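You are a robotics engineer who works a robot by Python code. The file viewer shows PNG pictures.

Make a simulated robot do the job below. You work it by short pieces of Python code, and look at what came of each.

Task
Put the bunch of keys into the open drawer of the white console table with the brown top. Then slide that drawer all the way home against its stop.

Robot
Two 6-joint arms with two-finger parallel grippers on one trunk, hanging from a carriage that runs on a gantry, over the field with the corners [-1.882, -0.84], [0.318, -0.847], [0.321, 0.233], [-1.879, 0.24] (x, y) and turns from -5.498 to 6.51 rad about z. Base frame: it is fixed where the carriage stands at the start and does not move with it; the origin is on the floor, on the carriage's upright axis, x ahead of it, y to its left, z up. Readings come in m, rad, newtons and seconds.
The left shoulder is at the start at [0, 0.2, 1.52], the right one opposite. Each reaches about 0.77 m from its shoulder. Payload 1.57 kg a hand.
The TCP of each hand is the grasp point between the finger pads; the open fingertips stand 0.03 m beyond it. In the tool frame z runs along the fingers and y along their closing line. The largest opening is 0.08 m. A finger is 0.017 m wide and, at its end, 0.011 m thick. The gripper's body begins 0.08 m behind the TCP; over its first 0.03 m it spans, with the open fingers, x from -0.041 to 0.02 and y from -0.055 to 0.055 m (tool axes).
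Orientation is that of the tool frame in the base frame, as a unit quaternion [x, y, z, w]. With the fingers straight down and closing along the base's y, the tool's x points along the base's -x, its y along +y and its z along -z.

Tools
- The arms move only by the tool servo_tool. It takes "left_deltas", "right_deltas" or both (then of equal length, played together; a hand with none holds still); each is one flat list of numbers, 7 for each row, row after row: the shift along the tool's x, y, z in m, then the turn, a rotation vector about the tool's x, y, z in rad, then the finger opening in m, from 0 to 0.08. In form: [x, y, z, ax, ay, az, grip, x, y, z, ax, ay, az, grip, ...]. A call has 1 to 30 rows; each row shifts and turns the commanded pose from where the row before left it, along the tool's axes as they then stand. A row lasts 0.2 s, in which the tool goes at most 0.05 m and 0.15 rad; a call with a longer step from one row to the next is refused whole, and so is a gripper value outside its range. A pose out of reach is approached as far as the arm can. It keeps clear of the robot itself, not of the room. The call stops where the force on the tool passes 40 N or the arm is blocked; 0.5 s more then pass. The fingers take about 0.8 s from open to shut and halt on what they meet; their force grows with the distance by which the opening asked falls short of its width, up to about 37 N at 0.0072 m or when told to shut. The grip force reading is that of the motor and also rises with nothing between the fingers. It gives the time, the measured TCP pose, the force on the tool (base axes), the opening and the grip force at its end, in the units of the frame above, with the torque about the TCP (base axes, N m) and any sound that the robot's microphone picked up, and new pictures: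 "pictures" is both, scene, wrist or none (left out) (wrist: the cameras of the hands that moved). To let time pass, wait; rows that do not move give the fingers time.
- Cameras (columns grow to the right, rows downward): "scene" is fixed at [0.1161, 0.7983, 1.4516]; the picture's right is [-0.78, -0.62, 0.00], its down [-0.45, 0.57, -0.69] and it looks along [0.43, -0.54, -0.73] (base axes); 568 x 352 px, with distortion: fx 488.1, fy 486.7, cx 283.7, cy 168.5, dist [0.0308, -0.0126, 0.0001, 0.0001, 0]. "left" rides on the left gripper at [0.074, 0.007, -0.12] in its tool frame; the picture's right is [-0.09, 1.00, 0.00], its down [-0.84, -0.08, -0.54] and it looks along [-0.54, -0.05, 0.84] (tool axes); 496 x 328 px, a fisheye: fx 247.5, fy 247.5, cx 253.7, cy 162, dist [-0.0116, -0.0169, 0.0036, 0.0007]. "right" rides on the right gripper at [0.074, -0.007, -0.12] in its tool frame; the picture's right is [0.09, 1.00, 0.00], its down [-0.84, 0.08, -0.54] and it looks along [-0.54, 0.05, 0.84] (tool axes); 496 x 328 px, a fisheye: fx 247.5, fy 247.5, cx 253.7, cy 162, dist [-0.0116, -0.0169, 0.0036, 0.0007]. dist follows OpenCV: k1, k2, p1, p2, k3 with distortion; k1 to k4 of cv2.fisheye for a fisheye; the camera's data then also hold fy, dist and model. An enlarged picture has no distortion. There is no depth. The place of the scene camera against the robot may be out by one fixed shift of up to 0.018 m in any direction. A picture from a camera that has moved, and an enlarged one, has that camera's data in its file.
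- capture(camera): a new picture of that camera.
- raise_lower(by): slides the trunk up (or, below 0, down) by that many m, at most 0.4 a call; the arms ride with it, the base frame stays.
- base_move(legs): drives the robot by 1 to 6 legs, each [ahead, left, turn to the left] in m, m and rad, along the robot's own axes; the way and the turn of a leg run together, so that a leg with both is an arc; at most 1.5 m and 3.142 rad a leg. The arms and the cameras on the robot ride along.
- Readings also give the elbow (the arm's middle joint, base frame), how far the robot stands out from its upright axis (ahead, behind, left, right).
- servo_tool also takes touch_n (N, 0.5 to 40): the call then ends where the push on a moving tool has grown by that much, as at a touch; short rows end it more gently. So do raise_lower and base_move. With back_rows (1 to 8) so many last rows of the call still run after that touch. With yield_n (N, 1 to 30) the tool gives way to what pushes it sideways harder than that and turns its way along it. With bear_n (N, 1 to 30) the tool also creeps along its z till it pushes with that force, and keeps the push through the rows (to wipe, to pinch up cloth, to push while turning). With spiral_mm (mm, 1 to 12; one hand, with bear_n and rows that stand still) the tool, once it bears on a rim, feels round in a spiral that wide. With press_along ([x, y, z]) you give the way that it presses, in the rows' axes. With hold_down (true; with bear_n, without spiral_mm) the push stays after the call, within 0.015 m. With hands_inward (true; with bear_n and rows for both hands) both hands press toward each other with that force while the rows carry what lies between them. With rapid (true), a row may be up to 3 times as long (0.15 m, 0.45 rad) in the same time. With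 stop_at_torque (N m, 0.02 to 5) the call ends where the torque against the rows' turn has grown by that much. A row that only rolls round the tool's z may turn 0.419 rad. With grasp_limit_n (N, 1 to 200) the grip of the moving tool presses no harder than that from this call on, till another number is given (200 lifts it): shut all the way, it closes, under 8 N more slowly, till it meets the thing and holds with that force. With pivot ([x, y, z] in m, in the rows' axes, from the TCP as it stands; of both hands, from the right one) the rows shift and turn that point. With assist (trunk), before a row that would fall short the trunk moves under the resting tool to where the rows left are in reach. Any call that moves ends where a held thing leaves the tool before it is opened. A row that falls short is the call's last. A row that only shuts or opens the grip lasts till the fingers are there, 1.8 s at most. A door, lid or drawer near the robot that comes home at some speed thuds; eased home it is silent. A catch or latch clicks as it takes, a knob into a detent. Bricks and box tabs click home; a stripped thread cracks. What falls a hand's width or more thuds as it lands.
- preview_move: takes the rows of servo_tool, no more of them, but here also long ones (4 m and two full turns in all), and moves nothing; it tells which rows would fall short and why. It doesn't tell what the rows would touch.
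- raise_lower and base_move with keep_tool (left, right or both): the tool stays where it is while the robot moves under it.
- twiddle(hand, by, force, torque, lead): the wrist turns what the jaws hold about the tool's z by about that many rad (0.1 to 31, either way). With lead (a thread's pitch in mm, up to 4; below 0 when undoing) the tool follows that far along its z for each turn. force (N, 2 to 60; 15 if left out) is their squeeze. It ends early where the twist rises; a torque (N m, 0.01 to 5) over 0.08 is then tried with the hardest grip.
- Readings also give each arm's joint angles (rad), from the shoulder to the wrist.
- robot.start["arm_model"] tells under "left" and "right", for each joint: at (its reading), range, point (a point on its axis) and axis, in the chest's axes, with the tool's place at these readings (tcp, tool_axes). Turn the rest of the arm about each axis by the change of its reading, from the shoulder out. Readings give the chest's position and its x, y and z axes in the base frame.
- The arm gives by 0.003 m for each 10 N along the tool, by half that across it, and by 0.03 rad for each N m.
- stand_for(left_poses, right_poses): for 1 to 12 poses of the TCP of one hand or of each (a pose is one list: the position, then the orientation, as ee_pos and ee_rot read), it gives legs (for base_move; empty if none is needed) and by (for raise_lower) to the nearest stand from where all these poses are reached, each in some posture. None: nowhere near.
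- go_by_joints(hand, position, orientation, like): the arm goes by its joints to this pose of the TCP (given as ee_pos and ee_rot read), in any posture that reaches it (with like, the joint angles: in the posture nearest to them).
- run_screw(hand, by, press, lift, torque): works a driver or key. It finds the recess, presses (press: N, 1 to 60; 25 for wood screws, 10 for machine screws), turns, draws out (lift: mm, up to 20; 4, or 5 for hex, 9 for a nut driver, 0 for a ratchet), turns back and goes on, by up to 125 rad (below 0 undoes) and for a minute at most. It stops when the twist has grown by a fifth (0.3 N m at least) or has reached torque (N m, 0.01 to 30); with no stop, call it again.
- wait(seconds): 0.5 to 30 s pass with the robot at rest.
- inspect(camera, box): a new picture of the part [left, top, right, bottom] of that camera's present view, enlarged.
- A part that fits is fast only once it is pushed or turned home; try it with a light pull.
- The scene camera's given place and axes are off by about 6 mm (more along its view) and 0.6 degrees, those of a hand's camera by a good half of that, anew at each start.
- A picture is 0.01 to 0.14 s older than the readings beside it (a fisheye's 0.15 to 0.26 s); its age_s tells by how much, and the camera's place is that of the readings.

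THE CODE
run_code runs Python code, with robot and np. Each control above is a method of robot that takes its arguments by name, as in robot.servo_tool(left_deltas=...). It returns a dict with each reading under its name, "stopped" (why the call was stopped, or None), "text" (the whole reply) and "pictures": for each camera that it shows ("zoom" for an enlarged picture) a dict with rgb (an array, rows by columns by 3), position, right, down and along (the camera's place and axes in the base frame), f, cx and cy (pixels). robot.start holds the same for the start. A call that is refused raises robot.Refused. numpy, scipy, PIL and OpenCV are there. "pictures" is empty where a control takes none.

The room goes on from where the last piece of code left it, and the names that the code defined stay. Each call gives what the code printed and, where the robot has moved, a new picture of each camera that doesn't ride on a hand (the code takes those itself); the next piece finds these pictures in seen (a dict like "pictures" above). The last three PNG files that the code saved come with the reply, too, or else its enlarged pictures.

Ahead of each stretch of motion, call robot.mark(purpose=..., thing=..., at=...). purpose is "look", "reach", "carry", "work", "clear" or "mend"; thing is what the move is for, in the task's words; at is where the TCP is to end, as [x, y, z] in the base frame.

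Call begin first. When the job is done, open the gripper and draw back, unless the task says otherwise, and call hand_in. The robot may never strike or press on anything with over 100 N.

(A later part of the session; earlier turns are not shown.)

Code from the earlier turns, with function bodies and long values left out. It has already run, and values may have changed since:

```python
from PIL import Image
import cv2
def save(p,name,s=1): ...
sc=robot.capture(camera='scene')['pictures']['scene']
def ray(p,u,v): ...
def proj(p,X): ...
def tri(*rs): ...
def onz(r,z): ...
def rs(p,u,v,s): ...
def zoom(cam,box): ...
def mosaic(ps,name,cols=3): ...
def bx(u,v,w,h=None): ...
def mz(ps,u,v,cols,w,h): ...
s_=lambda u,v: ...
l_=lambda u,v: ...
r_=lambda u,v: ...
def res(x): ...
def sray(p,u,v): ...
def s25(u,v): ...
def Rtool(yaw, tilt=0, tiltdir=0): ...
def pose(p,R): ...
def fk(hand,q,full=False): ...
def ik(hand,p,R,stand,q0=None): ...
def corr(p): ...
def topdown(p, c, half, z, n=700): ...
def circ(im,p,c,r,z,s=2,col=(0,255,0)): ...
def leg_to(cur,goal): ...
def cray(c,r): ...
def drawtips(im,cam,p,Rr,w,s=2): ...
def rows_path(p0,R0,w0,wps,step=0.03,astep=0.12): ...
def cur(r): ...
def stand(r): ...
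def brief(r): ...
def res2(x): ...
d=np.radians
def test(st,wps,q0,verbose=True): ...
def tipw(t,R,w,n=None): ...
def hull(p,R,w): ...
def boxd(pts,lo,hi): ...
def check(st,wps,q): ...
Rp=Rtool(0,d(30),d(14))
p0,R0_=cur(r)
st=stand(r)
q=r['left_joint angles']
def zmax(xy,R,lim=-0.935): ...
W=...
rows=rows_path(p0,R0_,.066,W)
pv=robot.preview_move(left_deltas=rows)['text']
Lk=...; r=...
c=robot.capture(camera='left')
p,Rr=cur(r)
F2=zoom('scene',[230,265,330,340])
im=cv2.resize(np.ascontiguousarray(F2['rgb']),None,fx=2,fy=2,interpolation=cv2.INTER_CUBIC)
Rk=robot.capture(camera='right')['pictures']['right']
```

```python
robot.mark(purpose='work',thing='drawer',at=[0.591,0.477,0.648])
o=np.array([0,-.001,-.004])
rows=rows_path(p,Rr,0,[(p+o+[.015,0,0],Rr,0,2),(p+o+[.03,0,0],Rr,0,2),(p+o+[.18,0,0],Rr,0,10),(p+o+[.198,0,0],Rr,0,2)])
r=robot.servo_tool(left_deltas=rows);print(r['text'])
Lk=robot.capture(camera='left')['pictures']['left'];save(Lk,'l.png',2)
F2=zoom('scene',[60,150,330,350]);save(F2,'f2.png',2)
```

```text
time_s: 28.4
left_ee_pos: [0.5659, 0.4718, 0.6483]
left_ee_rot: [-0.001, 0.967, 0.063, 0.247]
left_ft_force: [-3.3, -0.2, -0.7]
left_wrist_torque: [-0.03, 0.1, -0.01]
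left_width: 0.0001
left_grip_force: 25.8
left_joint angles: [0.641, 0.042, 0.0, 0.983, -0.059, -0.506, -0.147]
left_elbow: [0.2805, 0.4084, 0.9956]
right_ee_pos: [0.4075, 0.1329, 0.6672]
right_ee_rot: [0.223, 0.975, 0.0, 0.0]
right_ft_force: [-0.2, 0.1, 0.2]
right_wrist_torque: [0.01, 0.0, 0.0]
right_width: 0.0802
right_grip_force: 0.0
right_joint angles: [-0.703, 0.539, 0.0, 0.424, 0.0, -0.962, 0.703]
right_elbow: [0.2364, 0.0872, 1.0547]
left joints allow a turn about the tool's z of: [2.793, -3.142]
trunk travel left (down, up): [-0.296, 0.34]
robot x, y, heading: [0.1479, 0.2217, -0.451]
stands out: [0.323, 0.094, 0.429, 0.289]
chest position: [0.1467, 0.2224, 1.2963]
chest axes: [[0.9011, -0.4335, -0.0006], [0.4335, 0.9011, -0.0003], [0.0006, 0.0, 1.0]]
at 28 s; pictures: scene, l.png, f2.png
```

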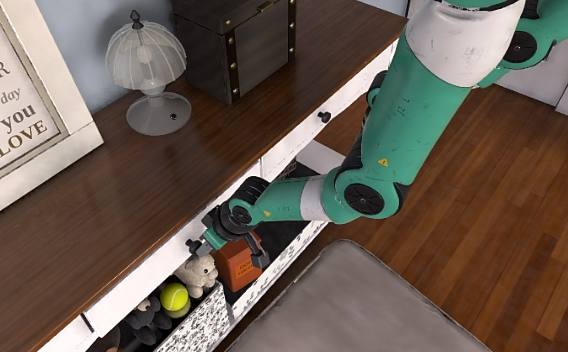

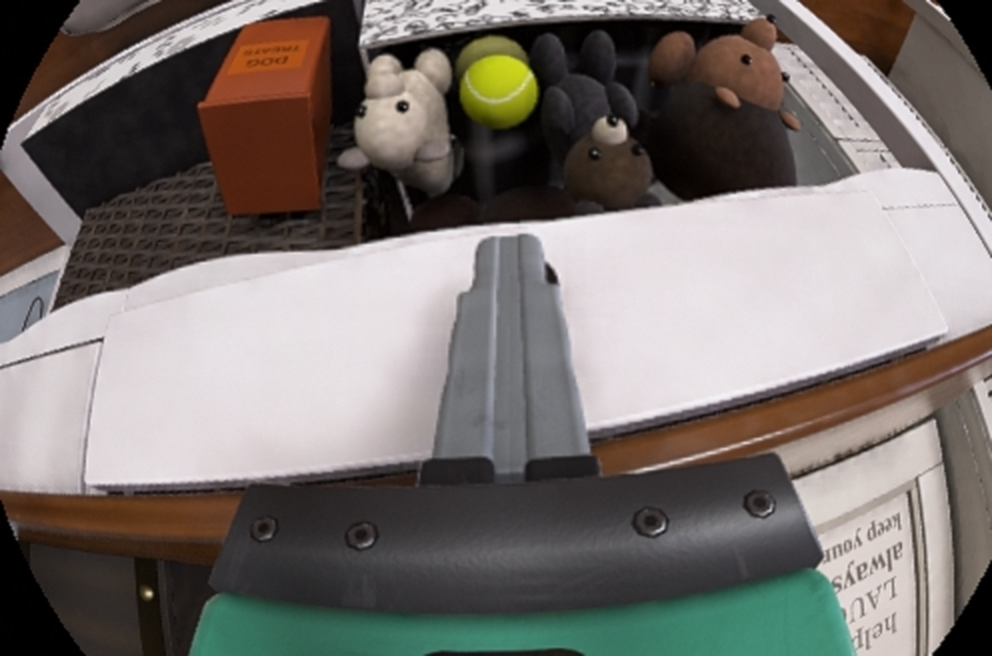

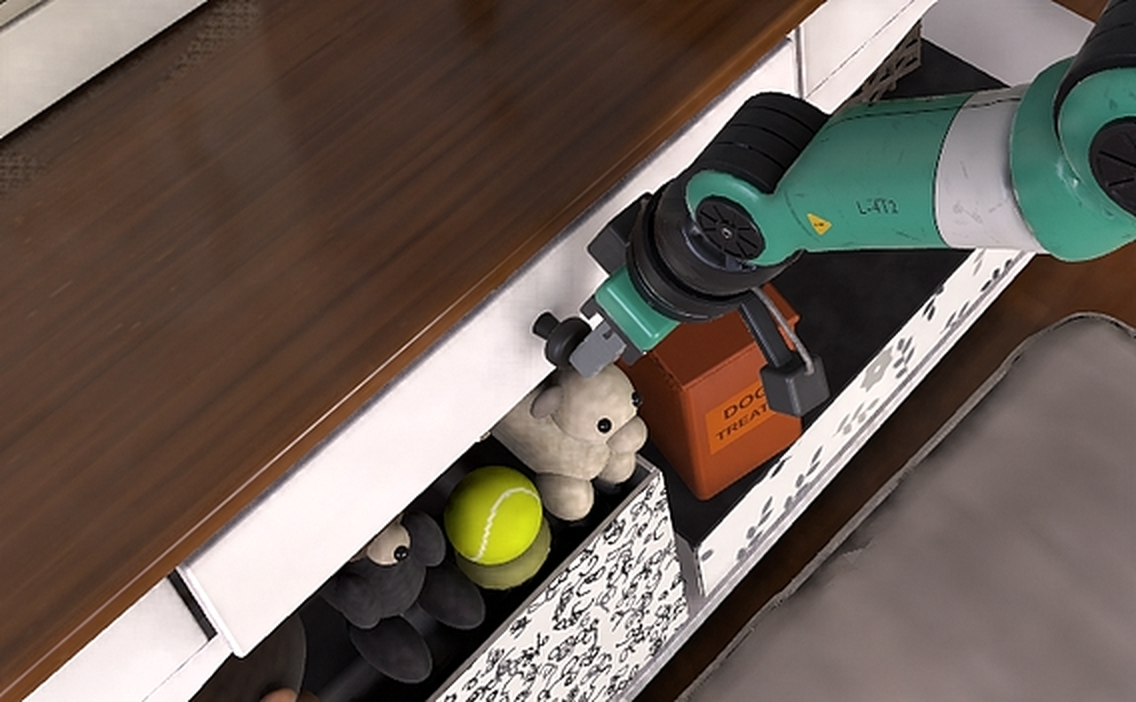

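```python
p,Rr=cur(r)
r=robot.servo_tool(left_deltas=rows_path(p,Rr,0,[(p+[.016,0.002,0],Rr,0,4),(p+[.036,0.002,0],Rr,0,8)]),touch_n=10);print(r['text'])
Lk=robot.capture(camera='left')['pictures']['left'];save(Lk,'l.png',2)
F2=zoom('scene',[60,150,330,350]);save(F2,'f2.png',2)
```

```text
time_s: 31.3
left_ee_pos: [0.5885, 0.4744, 0.6444]
left_ee_rot: [0.0, 0.97, 0.062, 0.236]
left_ft_force: [-5.7, -0.5, 0.3]
left_wrist_torque: [-0.03, 0.13, -0.01]
left_width: 0.0001
left_grip_force: 26.6
left_joint angles: [0.621, 0.157, 0.0, 0.817, -0.086, -0.483, -0.108]
left_elbow: [0.3149, 0.4155, 1.0048]
right_ee_pos: [0.407, 0.1329, 0.6671]
right_ee_rot: [0.223, 0.975, 0.0, -0.001]
right_ft_force: [-0.3, 1.1, 0.8]
right_wrist_torque: [0.01, -0.02, 0.0]
right_width: 0.0802
right_grip_force: 0.1
right_joint angles: [-0.703, 0.539, 0.0, 0.422, 0.0, -0.962, 0.702]
right_elbow: [0.2407, 0.0872, 1.0564]
left joints allow a turn about the tool's z of: [2.793, -3.142]
trunk travel left (down, up): [-0.296, 0.34]
robot x, y, heading: [0.1479, 0.2217, -0.451]
stands out: [0.323, 0.094, 0.438, 0.289]
chest position: [0.1464, 0.2224, 1.2963]
chest axes: [[0.9011, -0.4336, -0.0009], [0.4336, 0.9011, -0.0004], [0.001, 0.0, 1.0]]
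heard: thud
stopped in row 12 (left hand): the force on the tool changed by as much as was asked; the commanded pose now lies on the row's line, as far along as the tool got
at 31 s; pictures: scene, l.png, f2.png
```

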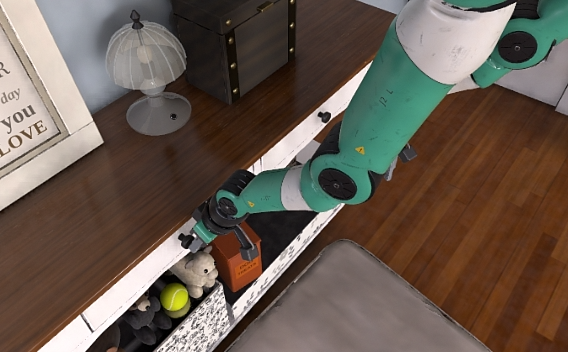

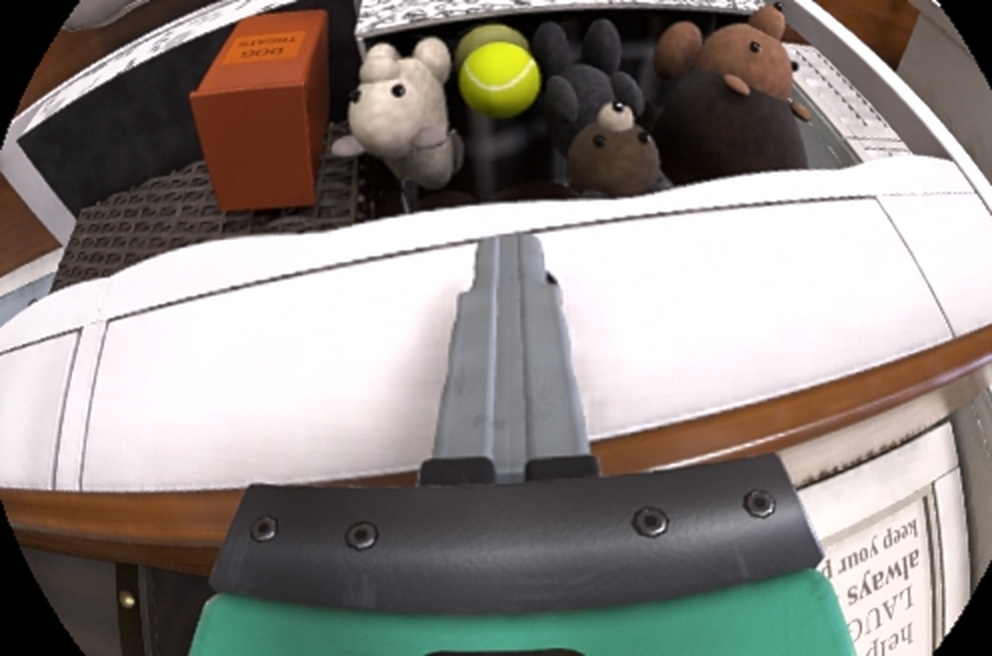

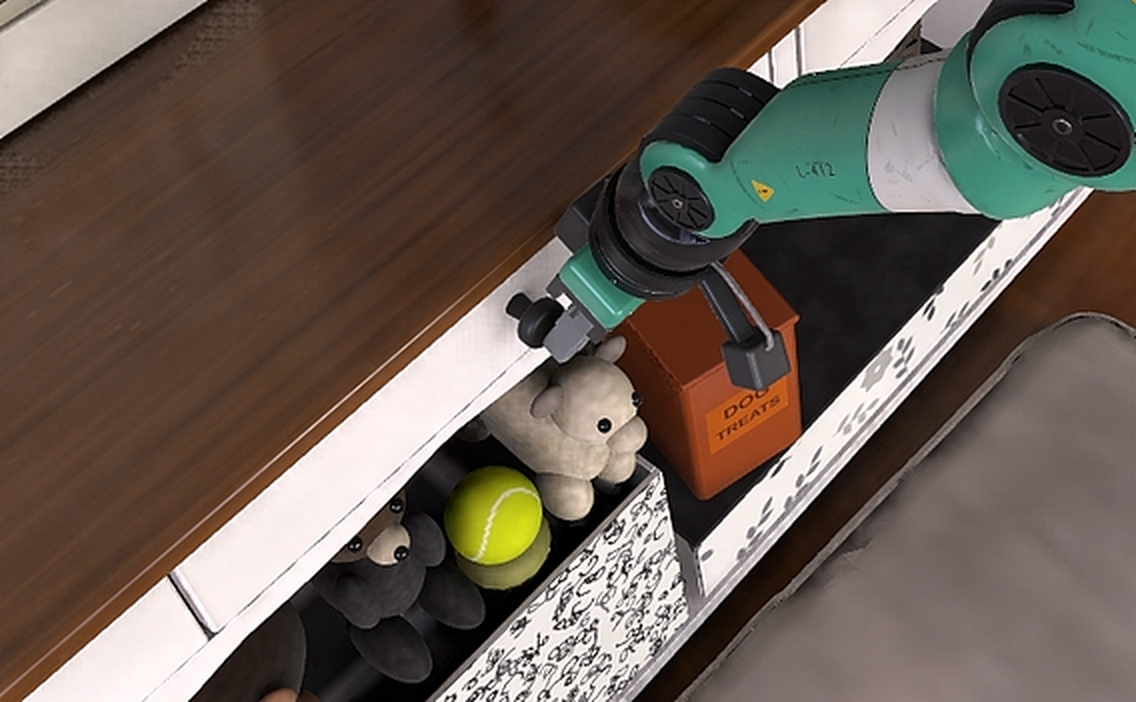

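```python
A=[zoom('scene',bx(92,322,70,44)),zoom('scene',bx(258,168,70,44)),zoom('left',bx(60,170,70)),zoom('left',bx(440,115,70))]
mosaic(A,'a.png',2)
Rk=robot.capture(camera='right')['pictures']['right'];u,v=proj(Rk,np.array([.638,.25,.6]))[0]
save(zoom('right',bx(u,v,90)),'r.png',2)
```

```text
a.png 568 496
at 31 s; pictures: a.png, r.png
```

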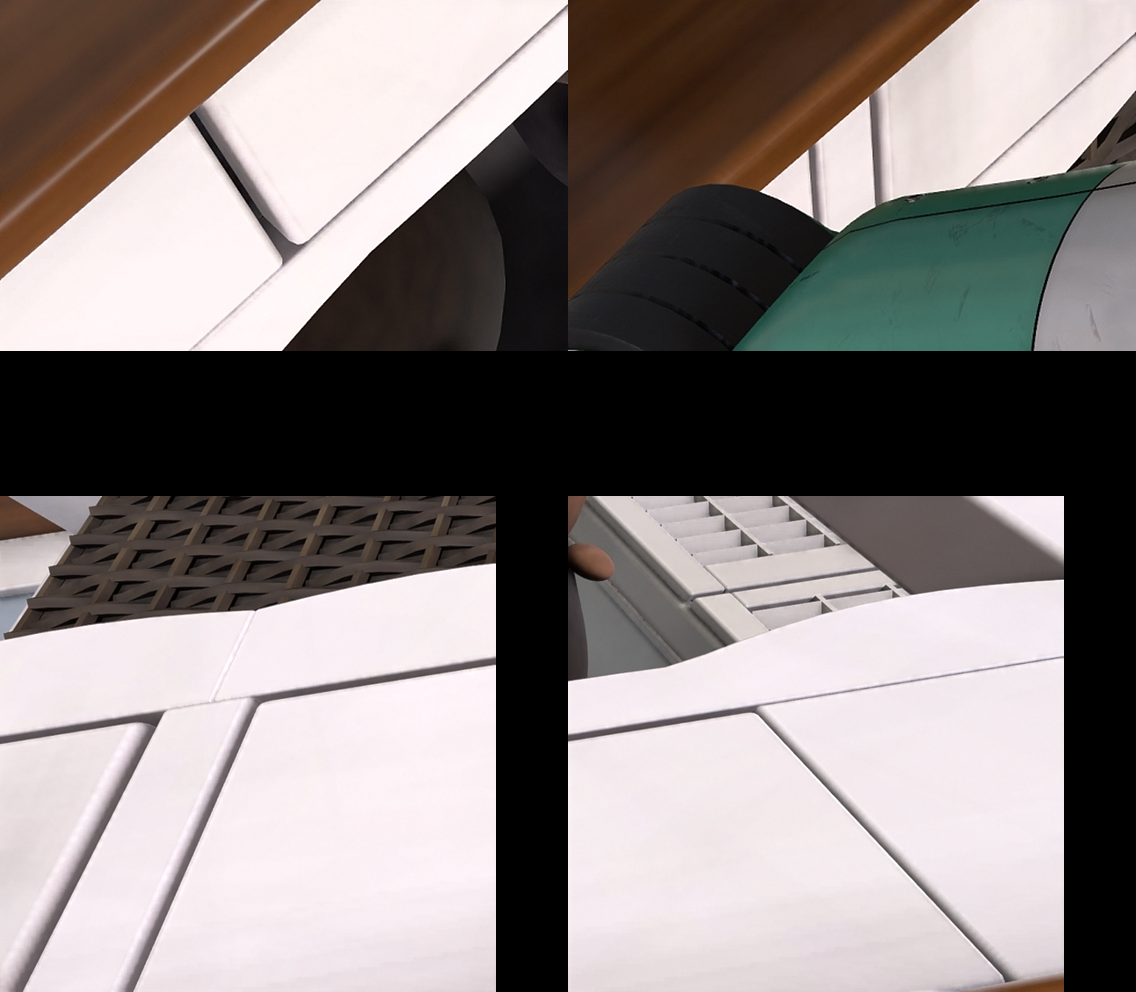

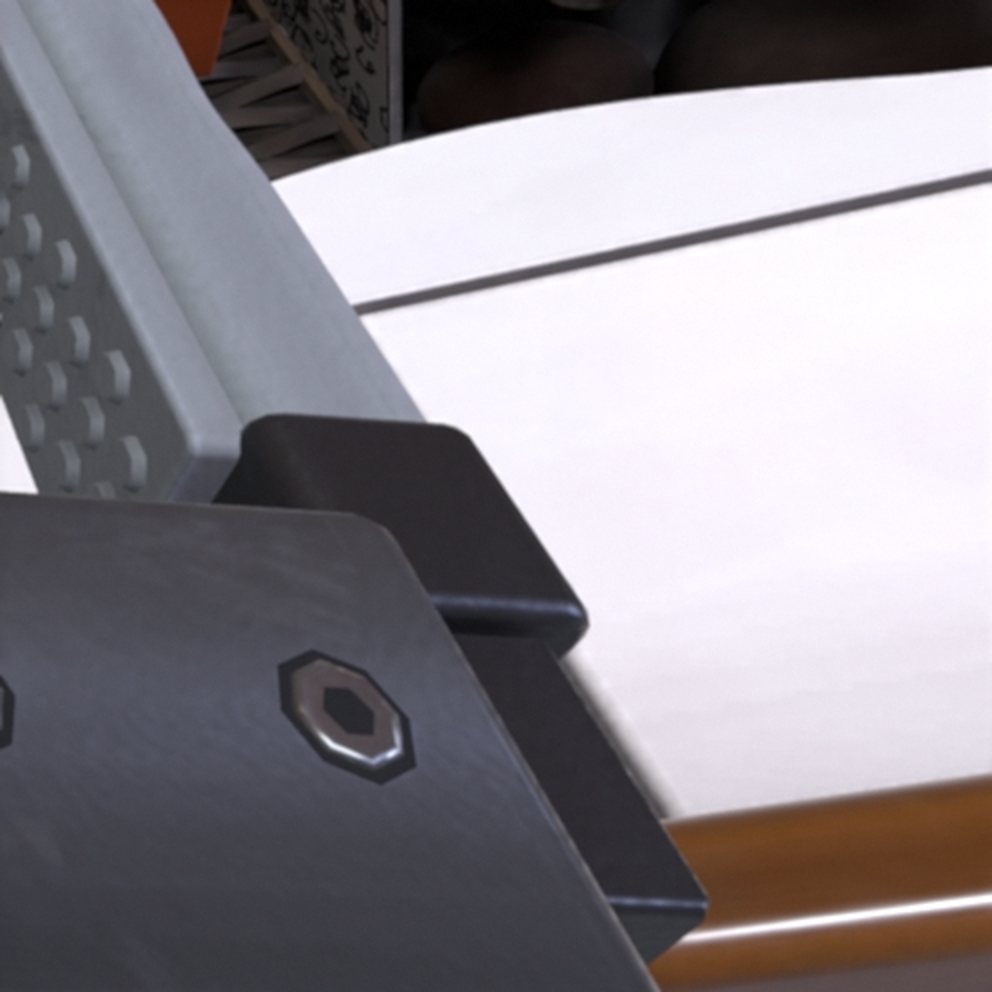

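```python
p,Rr=cur(r);e=p+[-.13,0,.03]
rows=rows_path(p,Rr,0,[(p+[-.025,0,0],Rr,0,2),(e,Rr,.08,5)])
pv=robot.preview_move(left_deltas=rows)['text'];print(pv)
if 'every row' in pv:
    robot.mark(purpose='clear',thing='drawer',at=[float(x) for x in e])
    r=robot.servo_tool(left_deltas=rows);brief(r)
    B=[A[0],zoom('scene',bx(92,322,70,44))];mosaic(B,'a.png',2)
    sc2=robot.capture(camera='scene')['pictures']['scene'];mosaic([sc,sc2],'b.png',2)
    save(robot.capture(camera='left')['pictures']['left'],'l.png',2)
```

```text
every row is in reach
{'stopped': None, 'time_s': 33.3, 'left_ee_pos': [0.4637, 0.4741, 0.6745], 'left_ee_rot': [0.0, 0.969, 0.062, 0.241], 'left_ft_force': [0.9, 0.0, 0.4], 'left_width': 0.0794, 'left_grip_force': 0.0, 'left_joint angles': [0.805, -0.335, 0.0, 1.482, 0.084, -0.648, -0.41], 'right_ee_pos': [0.4085, 0.1324, 0.6672], 'chest position': [0.1479, 0.223, 1.2964]}
a.png 568 351
b.png 568 352
at 33 s; pictures: scene, a.png, b.png, l.png
```

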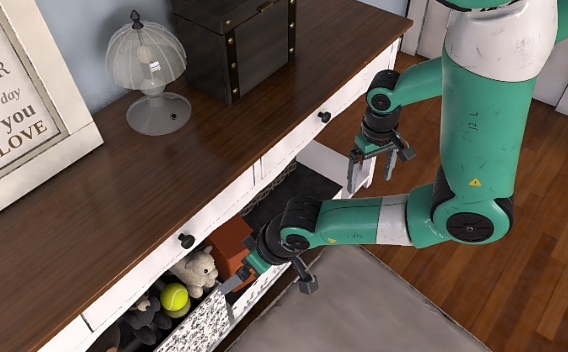

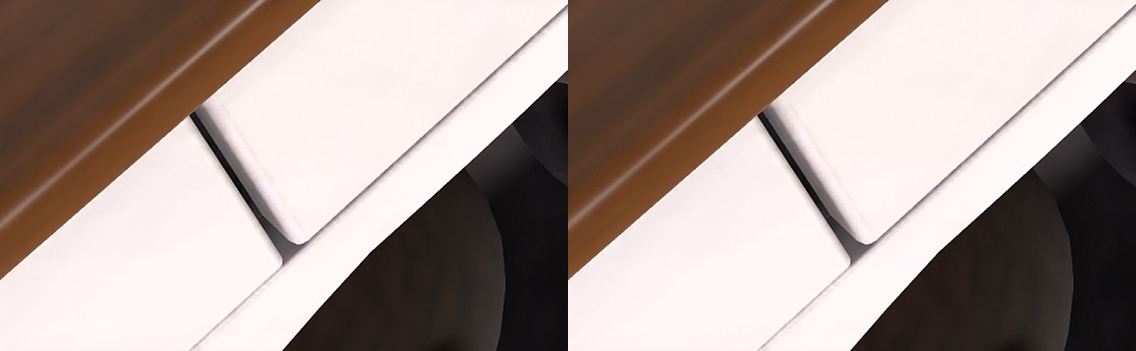

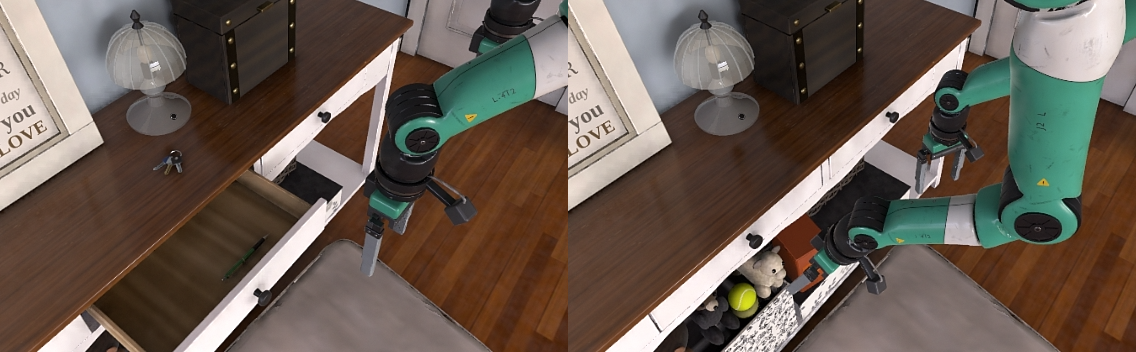

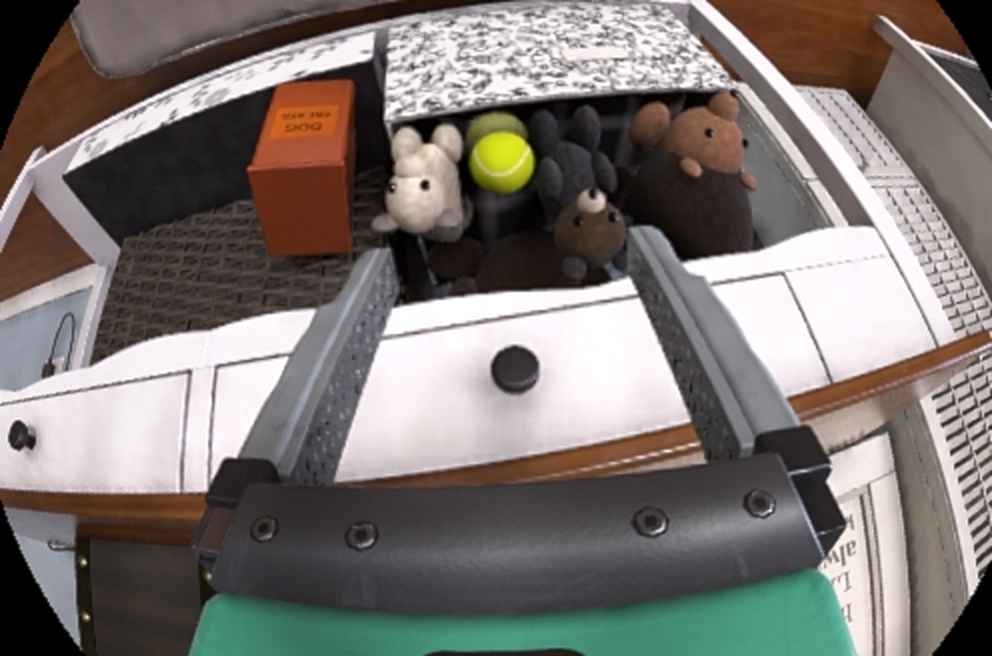

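Request:
hand_in()

```text
Handed in.
```

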